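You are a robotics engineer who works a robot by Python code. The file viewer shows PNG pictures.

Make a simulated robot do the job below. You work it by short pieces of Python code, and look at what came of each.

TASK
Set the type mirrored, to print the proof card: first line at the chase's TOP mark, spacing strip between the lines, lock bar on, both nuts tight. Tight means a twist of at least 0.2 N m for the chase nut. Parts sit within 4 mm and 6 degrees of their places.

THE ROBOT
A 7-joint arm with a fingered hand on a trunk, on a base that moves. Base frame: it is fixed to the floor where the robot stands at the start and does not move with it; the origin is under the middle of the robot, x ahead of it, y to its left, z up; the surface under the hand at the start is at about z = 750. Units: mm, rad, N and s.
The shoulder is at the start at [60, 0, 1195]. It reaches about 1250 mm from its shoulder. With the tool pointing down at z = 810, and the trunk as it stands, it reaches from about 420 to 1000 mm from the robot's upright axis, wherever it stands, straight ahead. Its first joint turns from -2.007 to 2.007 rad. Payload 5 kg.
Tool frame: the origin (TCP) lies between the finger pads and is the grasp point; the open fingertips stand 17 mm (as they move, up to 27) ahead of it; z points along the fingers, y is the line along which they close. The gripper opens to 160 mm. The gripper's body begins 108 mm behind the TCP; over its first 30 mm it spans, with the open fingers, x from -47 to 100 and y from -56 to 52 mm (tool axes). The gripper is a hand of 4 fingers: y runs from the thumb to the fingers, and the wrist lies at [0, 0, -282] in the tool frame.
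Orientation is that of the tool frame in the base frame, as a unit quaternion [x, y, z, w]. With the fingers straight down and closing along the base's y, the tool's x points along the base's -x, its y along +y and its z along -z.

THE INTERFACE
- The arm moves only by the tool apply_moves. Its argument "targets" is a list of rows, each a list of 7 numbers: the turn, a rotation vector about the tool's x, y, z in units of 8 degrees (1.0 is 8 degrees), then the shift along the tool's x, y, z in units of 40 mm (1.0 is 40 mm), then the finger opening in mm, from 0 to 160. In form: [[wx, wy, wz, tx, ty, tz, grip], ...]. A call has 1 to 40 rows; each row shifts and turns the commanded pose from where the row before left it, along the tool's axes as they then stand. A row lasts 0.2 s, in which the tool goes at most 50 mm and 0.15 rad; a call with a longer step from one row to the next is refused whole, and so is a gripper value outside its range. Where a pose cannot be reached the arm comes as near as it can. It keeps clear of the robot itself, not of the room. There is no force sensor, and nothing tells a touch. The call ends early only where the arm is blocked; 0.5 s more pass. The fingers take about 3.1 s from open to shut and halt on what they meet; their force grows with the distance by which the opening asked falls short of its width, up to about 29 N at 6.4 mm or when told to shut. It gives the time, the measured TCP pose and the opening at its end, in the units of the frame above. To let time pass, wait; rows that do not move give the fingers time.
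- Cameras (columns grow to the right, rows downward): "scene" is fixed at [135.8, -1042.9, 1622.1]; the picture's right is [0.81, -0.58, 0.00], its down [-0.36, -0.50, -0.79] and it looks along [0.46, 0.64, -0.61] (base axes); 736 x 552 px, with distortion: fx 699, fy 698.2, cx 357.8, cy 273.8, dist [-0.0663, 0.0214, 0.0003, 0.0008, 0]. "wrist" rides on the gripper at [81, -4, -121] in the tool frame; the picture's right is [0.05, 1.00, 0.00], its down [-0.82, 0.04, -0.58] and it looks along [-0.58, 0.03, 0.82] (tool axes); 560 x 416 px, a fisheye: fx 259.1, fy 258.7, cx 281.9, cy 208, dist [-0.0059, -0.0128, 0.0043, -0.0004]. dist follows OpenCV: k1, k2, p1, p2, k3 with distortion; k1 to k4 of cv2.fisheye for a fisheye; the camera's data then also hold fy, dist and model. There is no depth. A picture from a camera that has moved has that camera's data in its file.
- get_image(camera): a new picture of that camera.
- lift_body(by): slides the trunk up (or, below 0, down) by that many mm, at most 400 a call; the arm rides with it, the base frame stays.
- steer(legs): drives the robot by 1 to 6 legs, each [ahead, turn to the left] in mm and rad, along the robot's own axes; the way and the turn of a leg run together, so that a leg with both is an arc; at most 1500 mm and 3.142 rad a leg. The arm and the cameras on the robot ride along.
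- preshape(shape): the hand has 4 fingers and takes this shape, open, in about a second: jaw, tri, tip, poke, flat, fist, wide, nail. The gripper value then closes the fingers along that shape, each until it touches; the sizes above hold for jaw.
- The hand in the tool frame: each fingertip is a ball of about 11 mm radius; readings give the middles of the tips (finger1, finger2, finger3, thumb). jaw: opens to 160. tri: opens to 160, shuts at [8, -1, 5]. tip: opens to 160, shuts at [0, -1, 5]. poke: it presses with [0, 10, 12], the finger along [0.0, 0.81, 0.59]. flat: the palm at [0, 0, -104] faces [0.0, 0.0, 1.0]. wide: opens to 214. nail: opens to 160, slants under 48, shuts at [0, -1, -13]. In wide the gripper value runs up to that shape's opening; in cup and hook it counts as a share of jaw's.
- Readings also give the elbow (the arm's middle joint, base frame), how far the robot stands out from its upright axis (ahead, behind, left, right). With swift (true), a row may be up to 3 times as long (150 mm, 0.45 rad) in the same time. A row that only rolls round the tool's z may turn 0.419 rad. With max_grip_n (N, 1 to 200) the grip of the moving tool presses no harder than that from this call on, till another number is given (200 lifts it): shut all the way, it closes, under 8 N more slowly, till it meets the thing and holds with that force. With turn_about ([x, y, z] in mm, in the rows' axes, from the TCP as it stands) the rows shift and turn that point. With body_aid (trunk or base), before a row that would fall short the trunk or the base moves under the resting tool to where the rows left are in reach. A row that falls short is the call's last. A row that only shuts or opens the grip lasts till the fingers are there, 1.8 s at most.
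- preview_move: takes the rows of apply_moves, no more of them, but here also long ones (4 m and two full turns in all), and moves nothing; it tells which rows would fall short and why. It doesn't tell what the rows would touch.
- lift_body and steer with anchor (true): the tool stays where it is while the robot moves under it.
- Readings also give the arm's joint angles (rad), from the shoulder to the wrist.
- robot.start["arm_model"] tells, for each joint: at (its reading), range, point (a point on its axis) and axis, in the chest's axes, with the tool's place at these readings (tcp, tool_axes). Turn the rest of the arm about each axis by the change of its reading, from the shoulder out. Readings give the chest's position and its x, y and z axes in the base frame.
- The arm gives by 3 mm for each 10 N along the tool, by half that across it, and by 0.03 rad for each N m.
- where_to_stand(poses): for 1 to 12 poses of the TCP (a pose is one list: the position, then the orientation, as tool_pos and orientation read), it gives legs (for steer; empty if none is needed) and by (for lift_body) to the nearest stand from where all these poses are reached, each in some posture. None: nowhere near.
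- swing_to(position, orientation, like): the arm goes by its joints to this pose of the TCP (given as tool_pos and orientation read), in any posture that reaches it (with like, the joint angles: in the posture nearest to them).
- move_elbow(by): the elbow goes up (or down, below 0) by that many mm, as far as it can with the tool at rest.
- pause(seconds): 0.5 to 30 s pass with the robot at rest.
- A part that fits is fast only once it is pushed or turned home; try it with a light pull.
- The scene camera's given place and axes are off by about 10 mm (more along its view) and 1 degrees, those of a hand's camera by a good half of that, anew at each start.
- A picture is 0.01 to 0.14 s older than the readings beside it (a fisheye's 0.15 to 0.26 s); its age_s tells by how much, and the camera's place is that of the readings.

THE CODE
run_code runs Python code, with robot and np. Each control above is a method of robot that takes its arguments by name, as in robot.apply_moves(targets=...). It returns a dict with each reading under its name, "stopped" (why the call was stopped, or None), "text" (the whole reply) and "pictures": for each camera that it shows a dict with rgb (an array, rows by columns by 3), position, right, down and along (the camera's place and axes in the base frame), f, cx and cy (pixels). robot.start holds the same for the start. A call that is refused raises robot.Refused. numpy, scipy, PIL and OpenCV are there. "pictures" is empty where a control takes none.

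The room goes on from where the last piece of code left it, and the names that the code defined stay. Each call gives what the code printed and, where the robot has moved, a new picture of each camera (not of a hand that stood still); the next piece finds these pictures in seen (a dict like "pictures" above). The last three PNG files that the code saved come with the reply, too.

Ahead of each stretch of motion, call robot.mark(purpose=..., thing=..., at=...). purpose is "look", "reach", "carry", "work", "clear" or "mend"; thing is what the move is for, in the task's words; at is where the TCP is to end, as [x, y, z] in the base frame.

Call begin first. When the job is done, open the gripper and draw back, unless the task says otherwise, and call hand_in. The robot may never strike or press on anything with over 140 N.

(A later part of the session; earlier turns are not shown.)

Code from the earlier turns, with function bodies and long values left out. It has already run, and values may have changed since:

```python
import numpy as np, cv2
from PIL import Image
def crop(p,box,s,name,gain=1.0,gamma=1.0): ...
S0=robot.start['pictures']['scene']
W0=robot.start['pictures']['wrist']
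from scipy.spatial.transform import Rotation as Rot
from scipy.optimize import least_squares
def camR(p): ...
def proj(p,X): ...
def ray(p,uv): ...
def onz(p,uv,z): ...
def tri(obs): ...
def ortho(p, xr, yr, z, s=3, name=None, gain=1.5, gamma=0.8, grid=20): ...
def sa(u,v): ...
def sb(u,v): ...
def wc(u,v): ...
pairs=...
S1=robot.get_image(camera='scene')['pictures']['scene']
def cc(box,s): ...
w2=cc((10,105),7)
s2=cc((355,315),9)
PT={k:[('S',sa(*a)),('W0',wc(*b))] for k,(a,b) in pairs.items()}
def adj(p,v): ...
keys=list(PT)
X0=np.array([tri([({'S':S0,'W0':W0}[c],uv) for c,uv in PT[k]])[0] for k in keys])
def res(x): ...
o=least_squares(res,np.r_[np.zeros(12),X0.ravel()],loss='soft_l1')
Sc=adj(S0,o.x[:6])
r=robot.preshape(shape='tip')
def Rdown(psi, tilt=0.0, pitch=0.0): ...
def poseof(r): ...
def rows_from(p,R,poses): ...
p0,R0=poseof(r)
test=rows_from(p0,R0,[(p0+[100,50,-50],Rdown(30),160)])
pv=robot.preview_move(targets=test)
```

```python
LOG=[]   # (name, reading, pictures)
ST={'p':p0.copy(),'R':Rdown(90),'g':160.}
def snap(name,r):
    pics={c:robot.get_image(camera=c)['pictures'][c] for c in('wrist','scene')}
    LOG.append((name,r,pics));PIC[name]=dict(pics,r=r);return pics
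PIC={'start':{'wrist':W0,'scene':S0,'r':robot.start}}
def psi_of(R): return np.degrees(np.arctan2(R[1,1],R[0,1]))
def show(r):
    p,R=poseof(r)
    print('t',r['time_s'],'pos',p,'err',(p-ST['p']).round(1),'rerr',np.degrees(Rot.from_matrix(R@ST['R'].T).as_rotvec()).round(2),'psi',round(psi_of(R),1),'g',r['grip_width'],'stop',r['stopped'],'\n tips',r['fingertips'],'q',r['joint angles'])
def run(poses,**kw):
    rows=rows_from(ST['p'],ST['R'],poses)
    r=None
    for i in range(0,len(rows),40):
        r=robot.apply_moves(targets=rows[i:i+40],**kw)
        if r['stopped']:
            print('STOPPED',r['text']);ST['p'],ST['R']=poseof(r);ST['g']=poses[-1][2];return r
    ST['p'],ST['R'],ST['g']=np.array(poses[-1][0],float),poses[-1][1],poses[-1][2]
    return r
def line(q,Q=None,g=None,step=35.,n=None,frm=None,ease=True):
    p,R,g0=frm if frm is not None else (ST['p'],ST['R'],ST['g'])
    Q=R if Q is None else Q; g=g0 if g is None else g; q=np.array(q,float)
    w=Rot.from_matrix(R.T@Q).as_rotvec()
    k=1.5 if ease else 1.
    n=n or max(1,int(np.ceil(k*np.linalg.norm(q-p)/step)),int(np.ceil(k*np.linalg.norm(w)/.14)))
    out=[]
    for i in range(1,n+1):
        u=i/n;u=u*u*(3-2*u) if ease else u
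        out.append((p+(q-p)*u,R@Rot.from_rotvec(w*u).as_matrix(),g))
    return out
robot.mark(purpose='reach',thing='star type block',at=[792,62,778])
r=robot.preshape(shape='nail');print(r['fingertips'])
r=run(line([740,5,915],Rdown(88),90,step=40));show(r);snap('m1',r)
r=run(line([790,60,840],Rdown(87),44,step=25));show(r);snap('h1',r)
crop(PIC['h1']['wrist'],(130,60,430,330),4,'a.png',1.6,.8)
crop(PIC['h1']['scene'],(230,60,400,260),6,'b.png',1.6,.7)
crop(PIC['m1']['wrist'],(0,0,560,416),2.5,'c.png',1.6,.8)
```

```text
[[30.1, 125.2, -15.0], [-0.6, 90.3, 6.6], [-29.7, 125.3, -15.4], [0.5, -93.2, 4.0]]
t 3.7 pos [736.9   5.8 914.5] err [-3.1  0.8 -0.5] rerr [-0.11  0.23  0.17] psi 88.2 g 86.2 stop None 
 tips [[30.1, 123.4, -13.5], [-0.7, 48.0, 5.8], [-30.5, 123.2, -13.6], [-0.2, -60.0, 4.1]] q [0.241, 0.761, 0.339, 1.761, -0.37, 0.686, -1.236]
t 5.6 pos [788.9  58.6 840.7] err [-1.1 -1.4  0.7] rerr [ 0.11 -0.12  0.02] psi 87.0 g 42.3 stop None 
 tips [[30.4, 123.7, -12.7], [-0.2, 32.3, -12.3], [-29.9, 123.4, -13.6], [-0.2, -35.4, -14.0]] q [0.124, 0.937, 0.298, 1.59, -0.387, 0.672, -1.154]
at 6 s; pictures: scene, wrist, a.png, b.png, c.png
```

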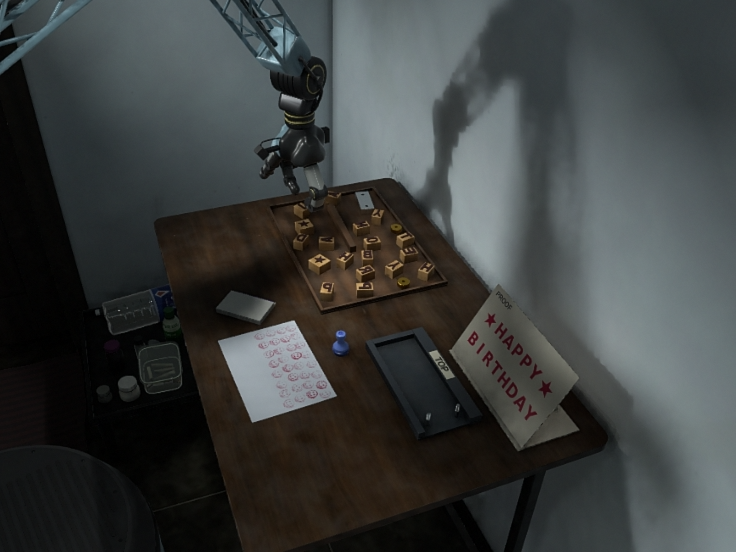

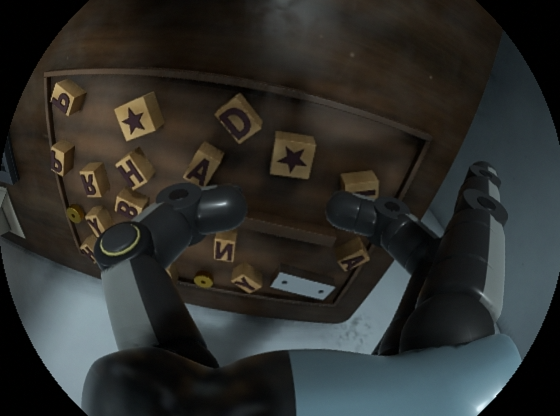

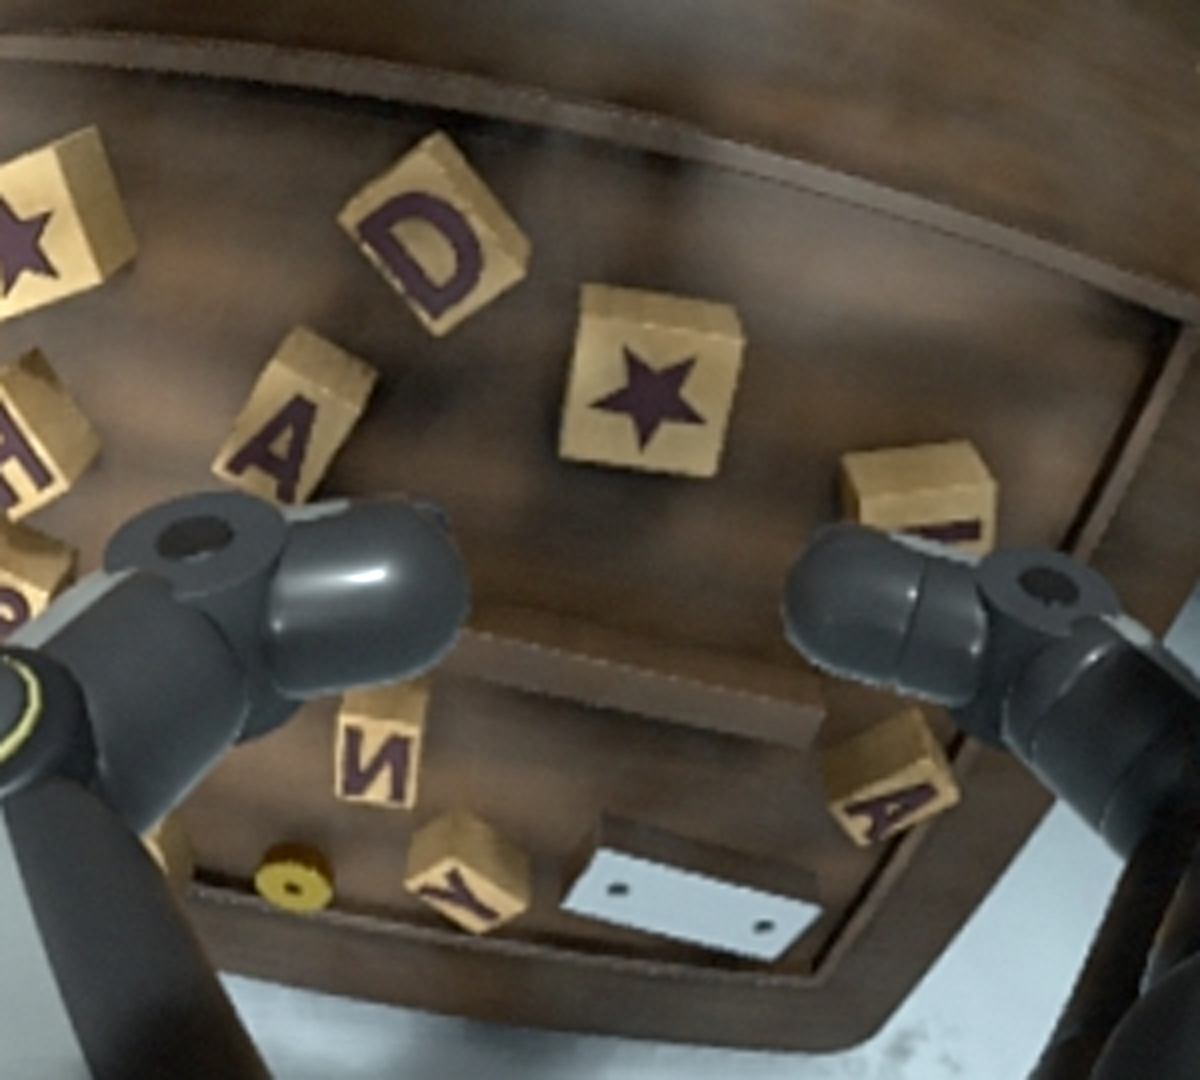

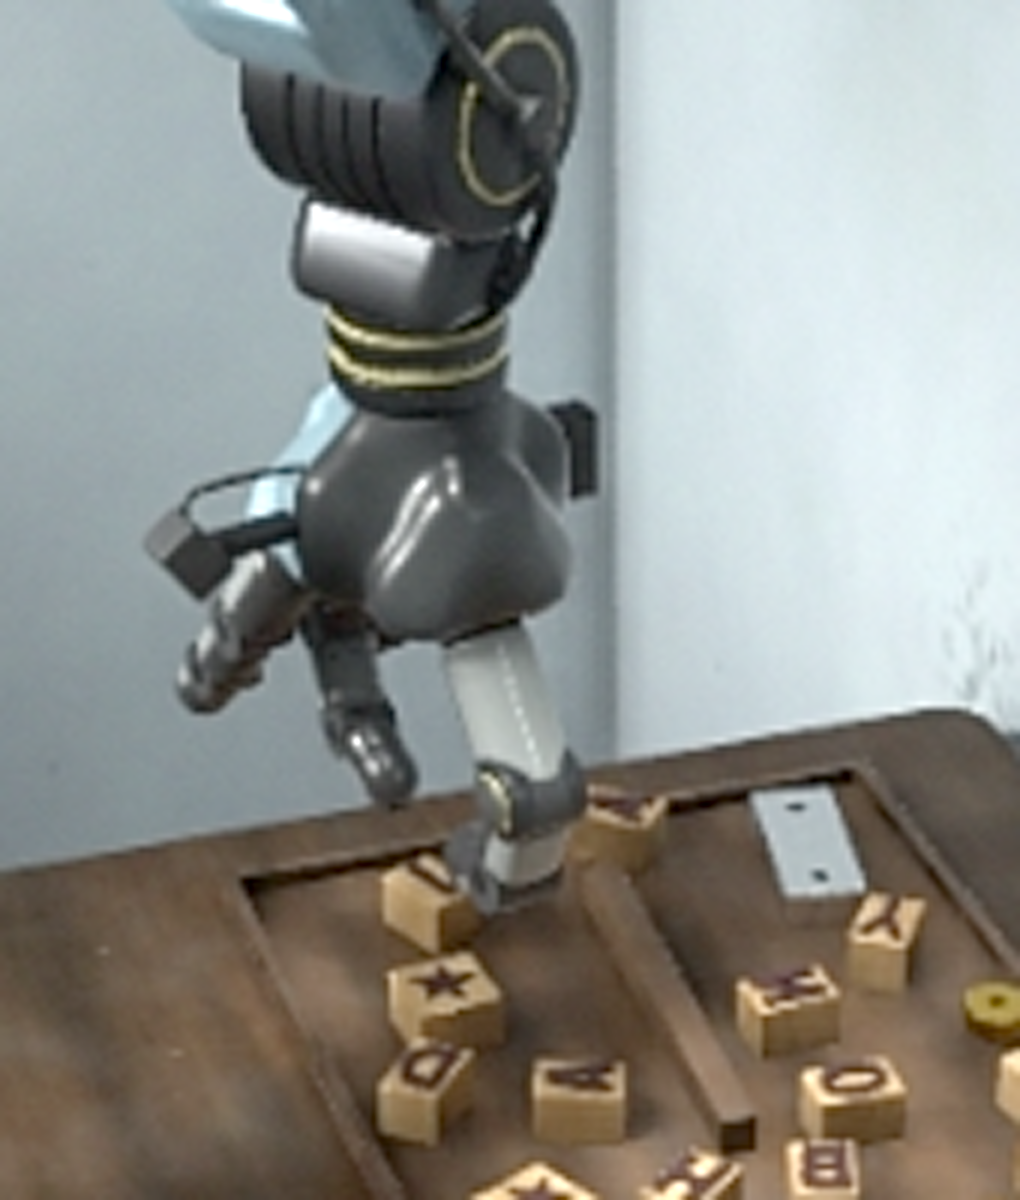

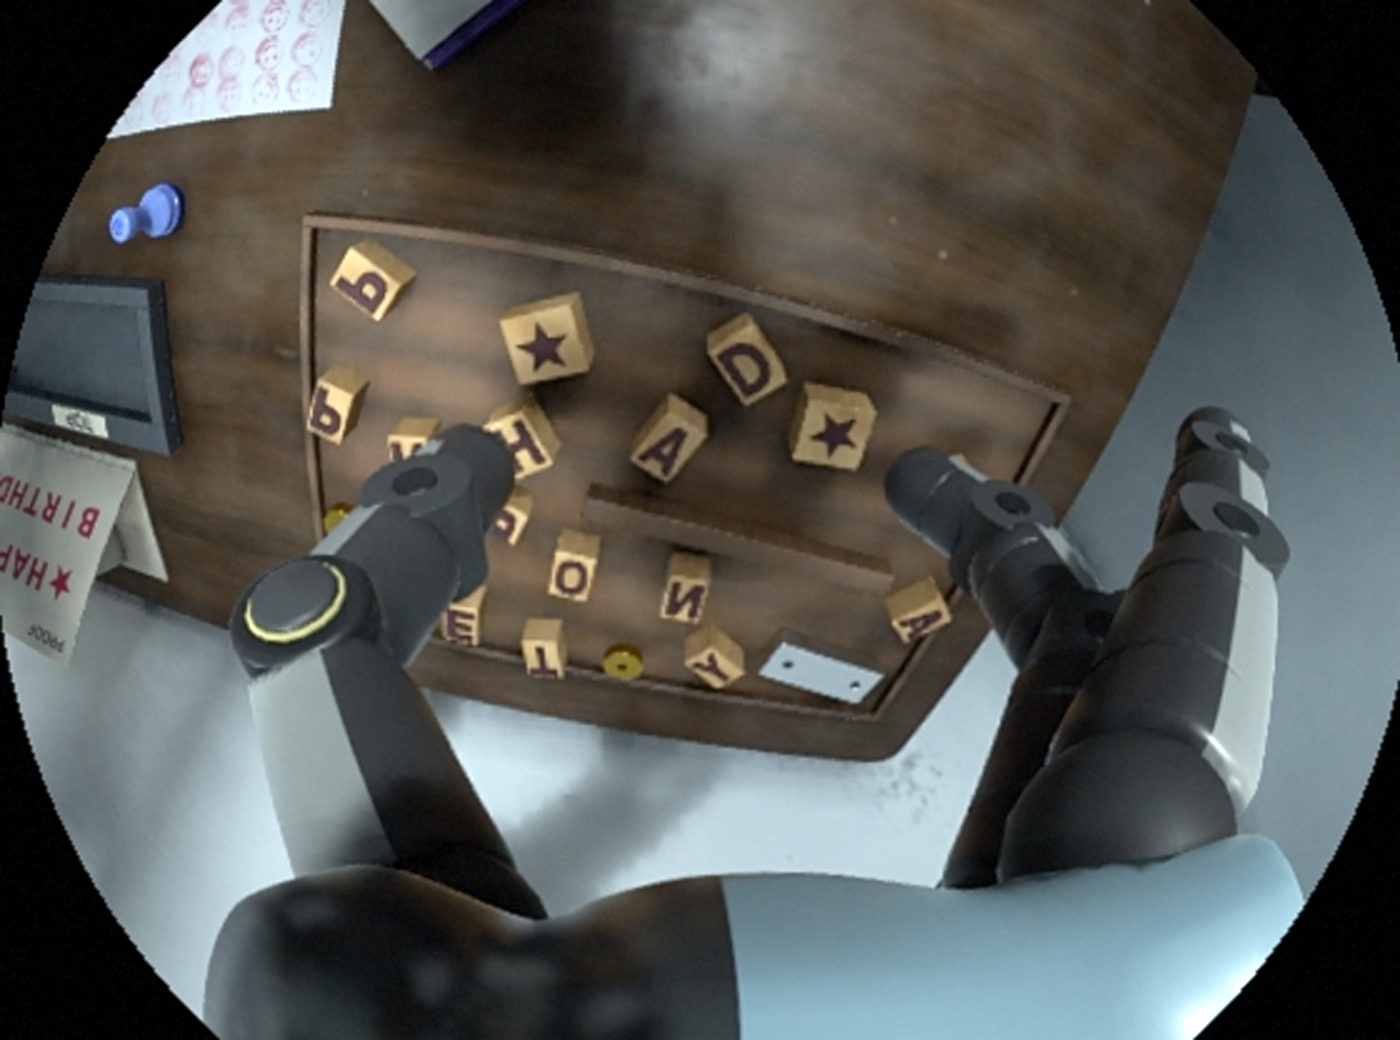

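```python
# wrist camera in the tool frame as given
def toolcam(pic,r):
    p,R=poseof(r);return R.T@(np.array(pic['position'])-p),R.T@camR(pic).T
for n in PIC:
    t,C=toolcam(PIC[n]['wrist'],PIC[n]['r']);print(n,t.round(2),C.round(4).ravel())
tW=np.mean([toolcam(PIC[n]['wrist'],PIC[n]['r'])[0] for n in PIC],0)
CW=Rot.from_matrix([toolcam(PIC[n]['wrist'],PIC[n]['r'])[1] for n in PIC]).mean().as_matrix()
def toolpose(n):
    pic=PIC[n]['wrist'];R=camR(pic).T@CW.T;return np.array(pic['position'])-R@tW,R
def wcam(n,ext,d=np.zeros(6)):
    pic=PIC[n]['wrist'];p,R=toolpose(n);p=p+d[:3];R=Rot.from_rotvec(d[3:]).as_matrix()@R
    C=R@Rot.from_rotvec(ext[3:]).as_matrix()@CW
    q=dict(pic);q['position']=p+R@(tW+ext[:3]);q['right'],q['down'],q['along']=C.T
    return q
Rr=Rdown(90)
EXT=np.r_[Rr.T@o.x[6:9],Rr.T@o.x[9:12]];SEXT=o.x[:6].copy()
ortho(wcam('start',EXT),(670,1030),(-260,190),776.8,3,'a.png')
ortho(wcam('m1',EXT),(670,1030),(-260,190),776.8,3,'b.png')
ortho(wcam('h1',EXT),(670,1030),(-260,190),776.8,3,'c.png')
```

```text
start [  80.64   -4.7  -121.14] [ 0.0518 -0.814  -0.5786  0.9987  0.0413  0.0313 -0.0016 -0.5794  0.815 ]
m1 [  78.31   -3.74 -120.58] [ 0.0489 -0.8154 -0.5768  0.9988  0.039   0.0296 -0.0016 -0.5776  0.8163]
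h1 [  80.33   -4.45 -119.57] [ 4.880e-02 -8.155e-01 -5.767e-01  9.988e-01  4.000e-02  2.790e-02
  3.000e-04 -5.773e-01  8.165e-01]
at 6 s; pictures: a.png, b.png, c.png
```

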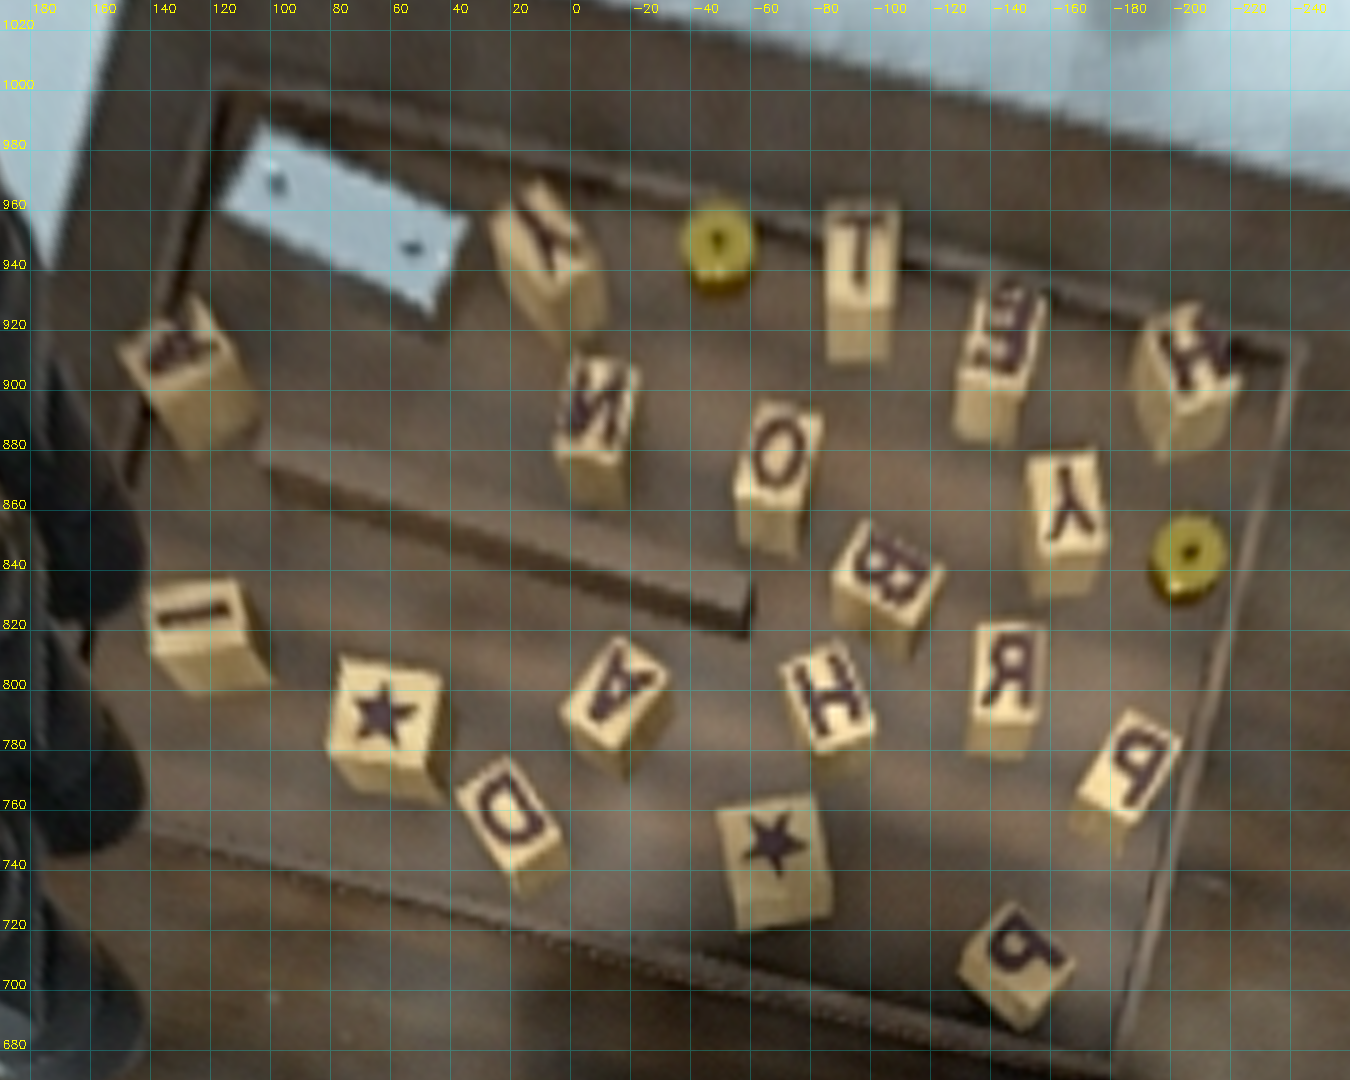

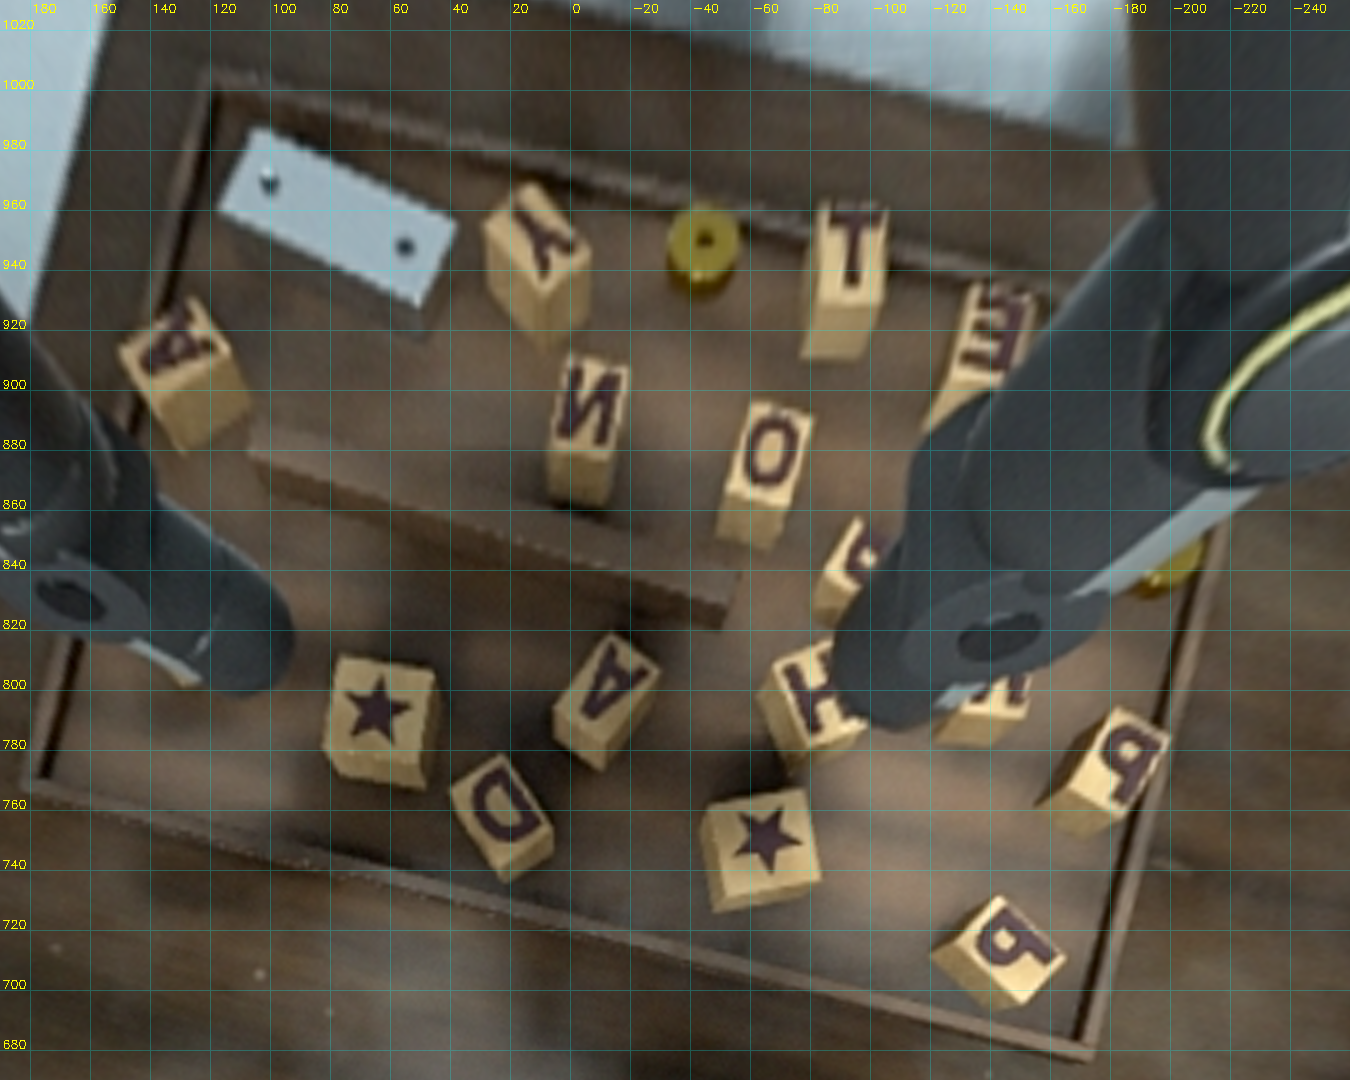

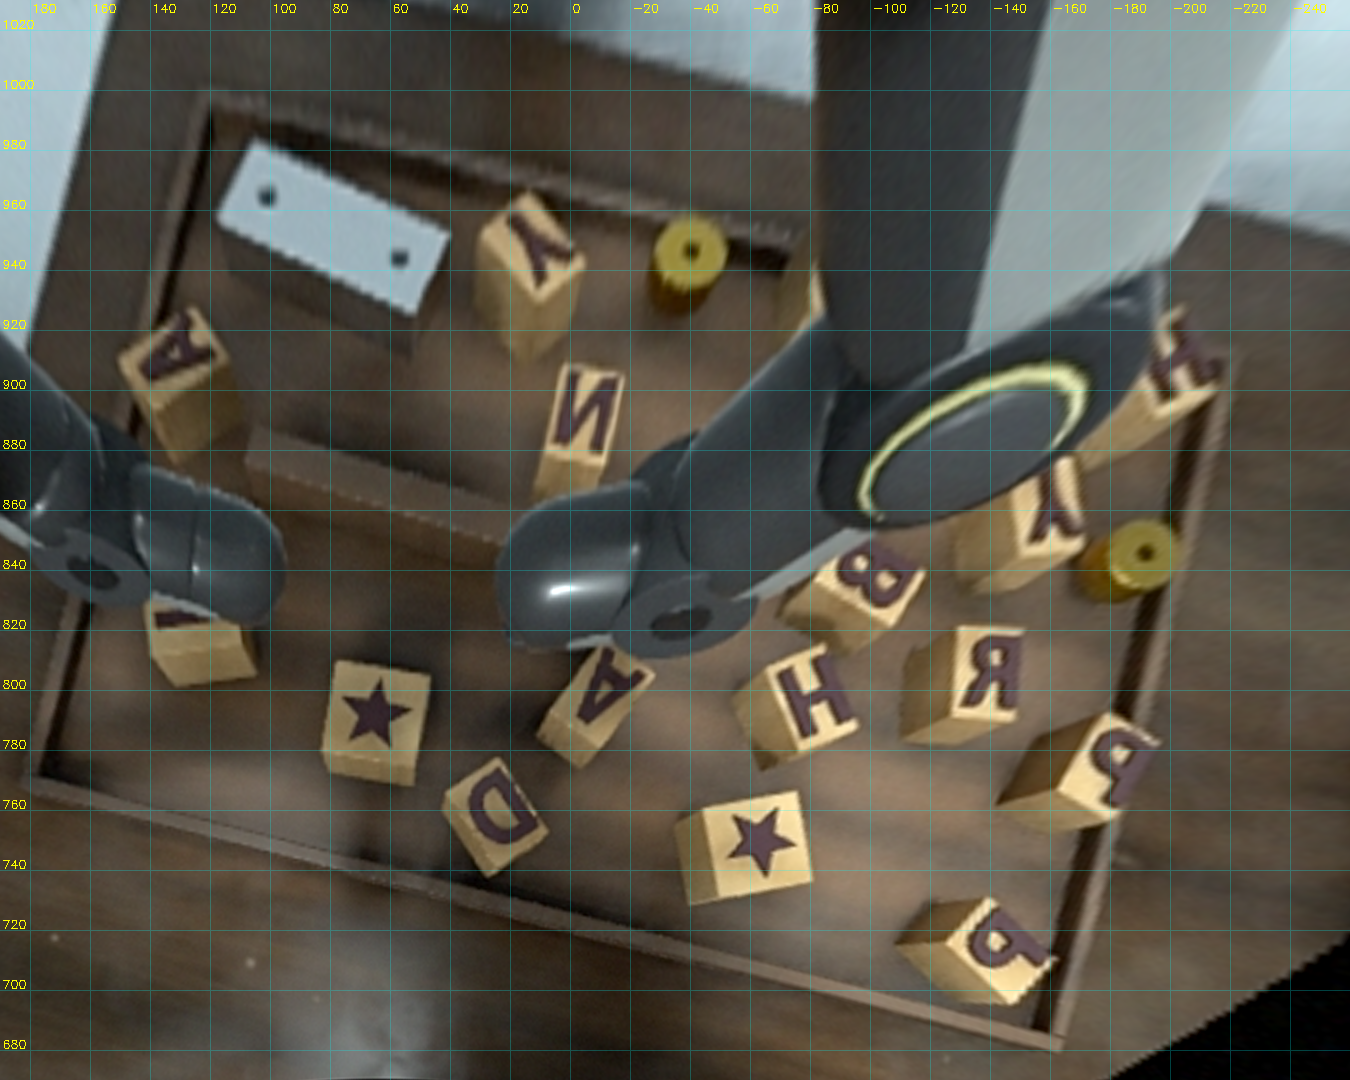

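```python
from scipy.ndimage import map_coordinates, gaussian_filter
print({k:v for k,v in robot.get_image(camera='wrist').items() if k!='pictures'})
BL={'S2':[792,63,-6],'S1':[750,-66,190],'D':[760,22,210],'A1':[802,-15,145],'H1':[797,-84,24],'B':[840,-104,60],'R':[805,-145,-2],'P1':[777,-186,-30],'P2':[713,-147,48],'Y1':[862,-165,187],'Y2':[948,11,213],'O':[880,-68,-12],'N':[894,-8,-7],'T':[947,-96,0],'E':[920,-143,-12],'H2':[910,-206,35],'I':[826,127,98],'A2':[912,133,125]}
def Rz(a): a=np.radians(a);c,s=np.cos(a),np.sin(a);return np.array([[c,-s,0],[s,c,0],[0,0,1.]])
# unit box edges: (axis, sign a, sign b)
EDG=[(ax,s1,s2) for ax in range(3) for s1 in(-1,1) for s2 in(-1,1)]
def box_samples(cam,c,R,dim,spacing=2.5,inner=False):
    out=[];o_=R.T@(np.array(cam['position'])-c)
    for ax,s1,s2 in EDG:
        a,b=[i for i in range(3) if i!=ax]
        v1=s1*o_[a]>dim[a]/2;v2=s2*o_[b]>dim[b]/2
        if not(v1 or v2): continue
        sil=v1!=v2
        if not sil and not inner: continue
        e=np.zeros((2,3));e[:,a]=s1*.5;e[:,b]=s2*.5;e[:,ax]=(-.5,.5)
        uv=proj(cam,c+(e*dim)@R.T);L=np.linalg.norm(uv[1]-uv[0])
        if L<5: continue
        n=max(1,int((L-3)/spacing))
        for f in (np.arange(n)+.5)/n*(L-3)/L+1.5/L:
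            u=e[0]+(e[1]-e[0])*f;d=(e[1]-e[0])*.01
            out.append((u,d,sil))
    return out
def blockchan(rgb):
    f=rgb.astype(np.float32);return gaussian_filter(f[...,0],.4)
def handmask(rgb):
    f=gaussian_filter(rgb.astype(np.float32),(.8,.8,0));return cv2.dilate((f[...,2]>f[...,0]*1.02).astype(np.uint8),np.ones((3,3)))
def find_edges(cam,ch,c,R,dim,rng,mask=None,inner=False,sign=-1,minmag=3):
    sm=box_samples(cam,c,R,dim,inner=inner)
    if not sm: return None
    U=np.array([s[0] for s in sm]);D=np.array([s[1] for s in sm]);sil=np.array([s[2] for s in sm])
    uv=proj(cam,c+(U*dim)@R.T);t=proj(cam,c+((U+D)*dim)@R.T)-uv;t/=np.linalg.norm(t,axis=1,keepdims=True)
    nn=np.c_[-t[:,1],t[:,0]];nn*=np.sign(((uv-proj(cam,c))*nn).sum(1))[:,None]
    ds=np.arange(-rng-1,rng+1.01,.25)
    pr=0
    for k in(-1,0,1):
        P=uv[:,None]+ds[None,:,None]*nn[:,None]+k*t[:,None]
        pr=pr+map_coordinates(ch,[P[...,1],P[...,0]],order=3,mode='nearest',prefilter=True)/3
    g=(pr[:,4:]-pr[:,:-4]);dd=ds[2:-2]
    g=np.where(sil[:,None],g*sign,np.abs(g)) if sign else np.abs(g)
    i=np.argmax(g*np.exp(-.5*(dd/(1.5*rng))**2),1);ii=np.arange(len(i))
    for _ in range(2):
        i=np.clip(i,1,len(dd)-2);i=i+(g[ii,i+1]>g[ii,i]).astype(int)-(g[ii,i-1]>g[ii,i]).astype(int)
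    ok=(i>0)&(i<len(dd)-1);i=np.clip(i,1,len(dd)-2)
    a,b,c2=g[ii,i-1],g[ii,i],g[ii,i+1];off=dd[i]+.25*np.clip(.5*(a-c2)/(a-2*b+c2-1e-9),-1,1)
    ok&=b>minmag
    H,W=ch.shape;ok&=(uv[:,0]>3)&(uv[:,0]<W-4)&(uv[:,1]>3)&(uv[:,1]<H-4)
    if mask is not None: ok&=map_coordinates(mask,[uv[:,1],uv[:,0]],order=0,mode='nearest')==0
    return U[ok],(uv+off[:,None]*nn)[ok],nn[ok],sil[ok]
def draw(cam,boxes,box,s,name,gain=1.6,gamma=.8,pts=None,circ=None):
    x0,y0,x1,y1=box;c=cv2.resize(cam['rgb'][y0:y1,x0:x1].astype(np.float32),None,fx=s,fy=s,interpolation=cv2.INTER_CUBIC)
    im=np.ascontiguousarray((255*np.clip(c*gain/255,0,1)**gamma).astype(np.uint8))
    T=lambda uv:((uv-[x0,y0]+.5)*s-.5)
    for c,R,dim in boxes:
        o_=R.T@(np.array(cam['position'])-c)
        for ax,s1,s2 in EDG:
            a,b=[i for i in range(3) if i!=ax]
            if not(s1*o_[a]>dim[a]/2 or s2*o_[b]>dim[b]/2): continue
            e=np.zeros((12,3));e[:,a]=s1*.5;e[:,b]=s2*.5;e[:,ax]=np.linspace(-.5,.5,12)
            cv2.polylines(im,[(T(proj(cam,c+(e*dim)@R.T))*16).astype(np.int32)],False,(0,255,0),1,cv2.LINE_AA,4)
    if pts is not None:
        for q in T(np.array(pts)): cv2.circle(im,(int(q[0]*16),int(q[1]*16)),24,(255,0,0),-1,cv2.LINE_AA,4)
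    for P in (circ or []): cv2.polylines(im,[(T(proj(cam,P))*16).astype(np.int32)],False,(0,255,255),1,cv2.LINE_AA,4)
    if name: Image.fromarray(im).save(name)
    return im
def sphere_outline(cam,c,rad):
    v=c-np.array(cam['position']);d=np.linalg.norm(v);v=v/d;a=np.cross(v,[0.3,0.5,.8]);a/=np.linalg.norm(a);b=np.cross(v,a)
    th=np.linspace(0,2*np.pi,60)[:,None];return c-v*rad**2/d+rad*np.sqrt(1-(rad/d)**2)*(np.cos(th)*a+np.sin(th)*b)
DIM=np.array([32.,22.,33.,24.,777.]) # l, w, wstar, h, ztop
def bbox(k,v,D=None,ztop=None):
    D=DIM if D is None else D
    return np.array([v[0],v[1],(D[4] if ztop is None else ztop)-D[3]/2]),Rz(v[2]),np.array([D[0],D[2] if k[0]=='S' else D[1],D[3]])
VIEWS=['start','m1','h1'];DV={n:np.zeros(6) for n in VIEWS}
names=list(BL)
def pack(): return np.r_[EXT,SEXT,DIM,np.ravel([DV[n] for n in VIEWS]),np.ravel([BL[k] for k in names])]
def unpack(x):
    nv=len(VIEWS);return x[:6],x[6:12],x[12:17],dict(zip(VIEWS,x[17:17+6*nv].reshape(-1,6))),dict(zip(names,x[17+6*nv:].reshape(-1,3)))
def cams_of(x):
    e,s,D,dv,bl=unpack(x);c={n:wcam(n,e,dv[n]) for n in VIEWS};c['S']=adj(PIC['m1']['scene'],s);return c
x=pack()
for it,rng in enumerate([4,3,2,1.5,1.5]):
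    cams=cams_of(x);e,s,D,dv,bl=unpack(x);obs={}
    for n,cam in cams.items():
        ch=blockchan(cam['rgb']);m=handmask(cam['rgb']) if n!='S' else None;L=[]
        for j,k in enumerate(names):
            f=find_edges(cam,ch,*bbox(k,bl[k],D),rng,m)
            if f is not None and len(f[0])>5: L.append((np.full(len(f[0]),j),)+f[:3])
        obs[n]=[np.concatenate(a) for a in zip(*L)]
    star=np.array([k[0]=='S' for k in names])
    def res(x):
        cams=cams_of(x);e,s,D,dv,bl=unpack(x);B=np.array([bl[k] for k in names]);r=[]
        for n,(j,U,uv,nn) in obs.items():
            l=U[:,0]*D[0];w=U[:,1]*np.where(star[j],D[2],D[1]);a=np.radians(B[j,2])
            X=np.c_[B[j,0]+l*np.cos(a)-w*np.sin(a),B[j,1]+l*np.sin(a)+w*np.cos(a),D[4]+(U[:,2]-.5)*D[3]]
            q=((proj(cams[n],X)-uv)*nn).sum(1)/.4
            r.append(np.sign(q)*np.sqrt(np.log1p(q*q)))
        r+=[e[:3]/3,e[3:]/.007,s[:3]/8,s[3:]/.012]+[np.r_[dv[n][:3]/.5,dv[n][3:]/.002] for n in VIEWS]
        return np.concatenate(r)
    oo=least_squares(res,x,x_scale='jac',max_nfev=12);x=oo.x
    print(it,oo.cost,len(oo.fun),x[:17].round(3))
EXT,SEXT,DIM,DV,BL=unpack(x);print(DV);print({k:v.round(1).tolist() for k,v in BL.items()})
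cams=cams_of(x);bx=[bbox(k,BL[k]) for k in names]
pT,RT=toolpose('h1');pT=pT+DV['h1'][:3];RT=Rot.from_rotvec(DV['h1'][3:]).as_matrix()@RT
draw(cams['h1'],bx,(30,60,400,310),4,'a.png',circ=[sphere_outline(cams['h1'],pT+RT@np.array(t),11) for t in PIC['h1']['r']['fingertips']])
draw(cams['S'],bx,(260,175,460,320),6,'b.png');
```

```text
{'stopped': None, 'text': 'taken', 'taken': ''}
0 651.5094312467891 1414 [ 1.04400e+00  1.35800e+00  1.45000e-01  4.00000e-03 -5.00000e-03
  7.00000e-03  1.05900e+01 -9.54900e+00  1.18000e-01 -5.00000e-03
 -1.50000e-02  1.00000e-02  3.15530e+01  2.16650e+01  3.27590e+01
  2.10360e+01  7.68532e+02]
1 498.4816537471276 1273 [ 1.08800e+00  1.18900e+00  1.09000e-01  2.00000e-03 -4.00000e-03
  8.00000e-03  9.21600e+00 -7.90400e+00 -2.21000e-01 -6.00000e-03
 -1.60000e-02  9.00000e-03  3.16070e+01  2.17960e+01  3.25940e+01
  2.10000e+01  7.67973e+02]
2 358.33875334095023 1255 [ 1.10100e+00  1.19000e+00  7.50000e-02  1.00000e-03 -4.00000e-03
  8.00000e-03  8.76900e+00 -7.87800e+00 -4.72000e-01 -6.00000e-03
 -1.50000e-02  9.00000e-03  3.16750e+01  2.18840e+01  3.26520e+01
  2.10580e+01  7.67593e+02]
3 278.71891249443354 1230 [ 9.94000e-01  1.15000e+00 -7.10000e-02  1.00000e-03 -3.00000e-03
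  9.00000e-03  7.71300e+00 -7.82300e+00 -1.50900e+00 -6.00000e-03
 -1.60000e-02  8.00000e-03  3.16960e+01  2.19100e+01  3.26550e+01
  2.11050e+01  7.67608e+02]
4 279.8286755011611 1238 [ 9.77000e-01  1.17800e+00 -1.64000e-01  1.00000e-03 -3.00000e-03
  9.00000e-03  7.49800e+00 -8.00200e+00 -2.17200e+00 -5.00000e-03
 -1.70000e-02  8.00000e-03  3.17020e+01  2.19120e+01  3.26570e+01
  2.11180e+01  7.67666e+02]
{'start': array([ 1.66619987e-01,  2.09379602e-01, -2.41955051e-02, -4.61857943e-04,
        1.68921458e-04, -1.90662864e-03]), 'm1': array([-6.09584319e-01, -4.13493729e-01, -7.84392359e-02, -3.44645668e-05,
       -1.14792603e-04, -3.53880668e-05]), 'h1': array([ 4.14088935e-01,  2.35375922e-01,  1.11316289e-01,  3.30030717e-04,
       -3.66266095e-04,  1.19497745e-03])}
{'S2': [796.8, 67.0, -9.5], 'S1': [752.1, -65.9, 190.9], 'D': [762.9, 24.5, 214.1], 'A1': [804.5, -11.7, 143.8], 'H1': [803.1, -84.5, 23.3], 'B': [846.0, -104.7, 58.6], 'R': [812.2, -146.0, -3.5], 'P1': [780.4, -187.6, -30.2], 'P2': [716.0, -150.4, 47.5], 'Y1': [869.9, -165.3, 188.6], 'Y2': [958.7, 13.2, 221.0], 'O': [885.5, -66.8, -15.4], 'N': [900.7, -4.7, -12.5], 'T': [954.5, -95.0, -1.5], 'E': [925.8, -143.5, -14.7], 'H2': [917.0, -203.6, 46.0], 'I': [829.4, 130.7, 97.9], 'A2': [919.3, 137.5, 125.2]}
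at 6 s; pictures: a.png, b.png
```

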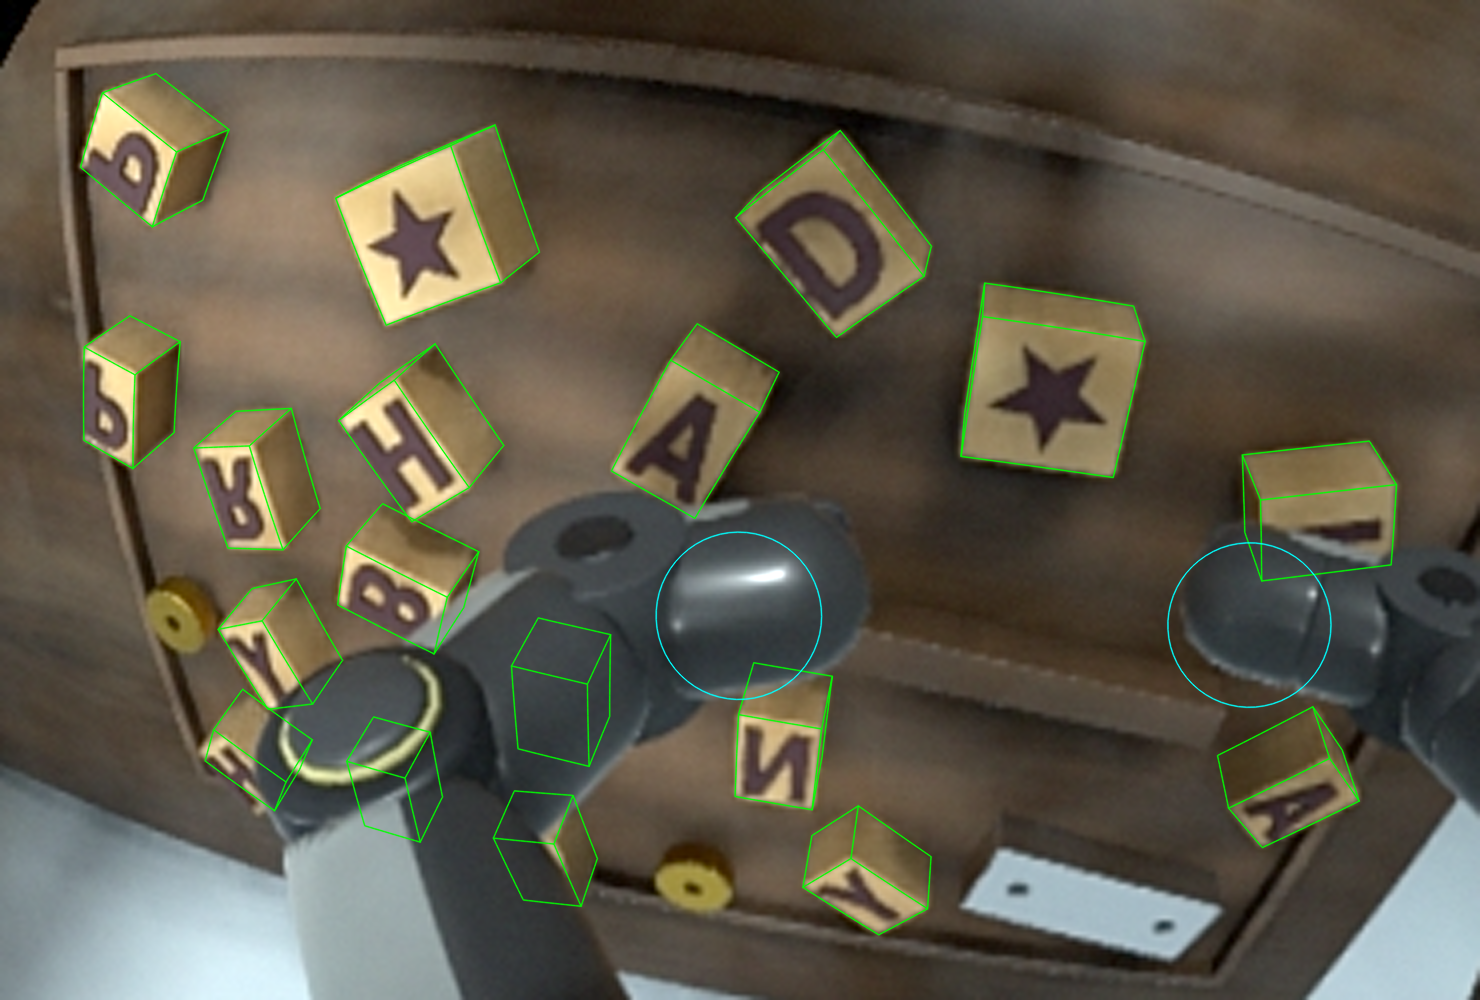

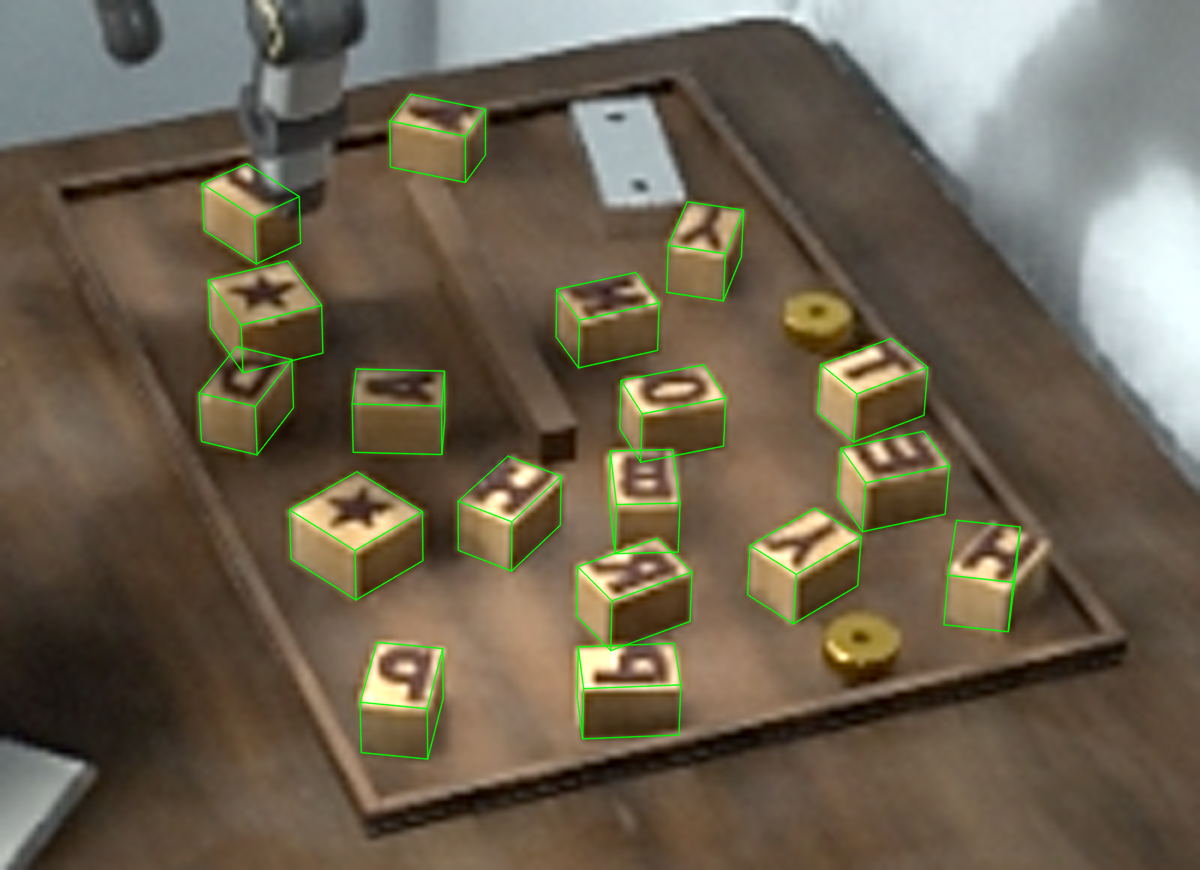

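```python
BL['H2']=np.array([917,-207,35.])
def truepose(n):
    p,R=toolpose(n);d=DV.get(n,np.zeros(6));return p+d[:3],Rot.from_rotvec(d[3:]).as_matrix()@R
tiles=[]
TIPS=[('start',3),('start',0),('m1',3),('m1',1),('m1',0),('h1',3),('h1',1),('h1',0)]
TB={}
for n,i in TIPS:
    cam=wcam(n,EXT,DV[n]);p,R=truepose(n);c=p+R@np.array(PIC[n]['r']['fingertips'][i]);uv=proj(cam,c).round().astype(int)
    box=(uv[0]-40,uv[1]-40,uv[0]+40,uv[1]+40);TB[n,i]=box
    tiles.append(draw(cam,[],box,5,None,gain=2.5,gamma=.7,circ=[sphere_outline(cam,c,11)]))
Image.fromarray(np.vstack([np.hstack(tiles[:4]),np.hstack(tiles[4:])])).save('a.png');print(TB)
crop(PIC['h1']['scene'],(245,140,345,240),10,'b.png',2.2,.7)
```

```text
{('start', 3): (np.int64(97), np.int64(152), np.int64(177), np.int64(232)), ('start', 0): (np.int64(392), np.int64(119), np.int64(472), np.int64(199)), ('m1', 3): (np.int64(142), np.int64(154), np.int64(222), np.int64(234)), ('m1', 1): (np.int64(321), np.int64(159), np.int64(401), np.int64(239)), ('m1', 0): (np.int64(448), np.int64(140), np.int64(528), np.int64(220)), ('h1', 3): (np.int64(174), np.int64(173), np.int64(254), np.int64(253)), ('h1', 1): (np.int64(302), np.int64(176), np.int64(382), np.int64(256)), ('h1', 0): (np.int64(448), np.int64(139), np.int64(528), np.int64(219))}
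at 6 s; pictures: a.png, b.png
```

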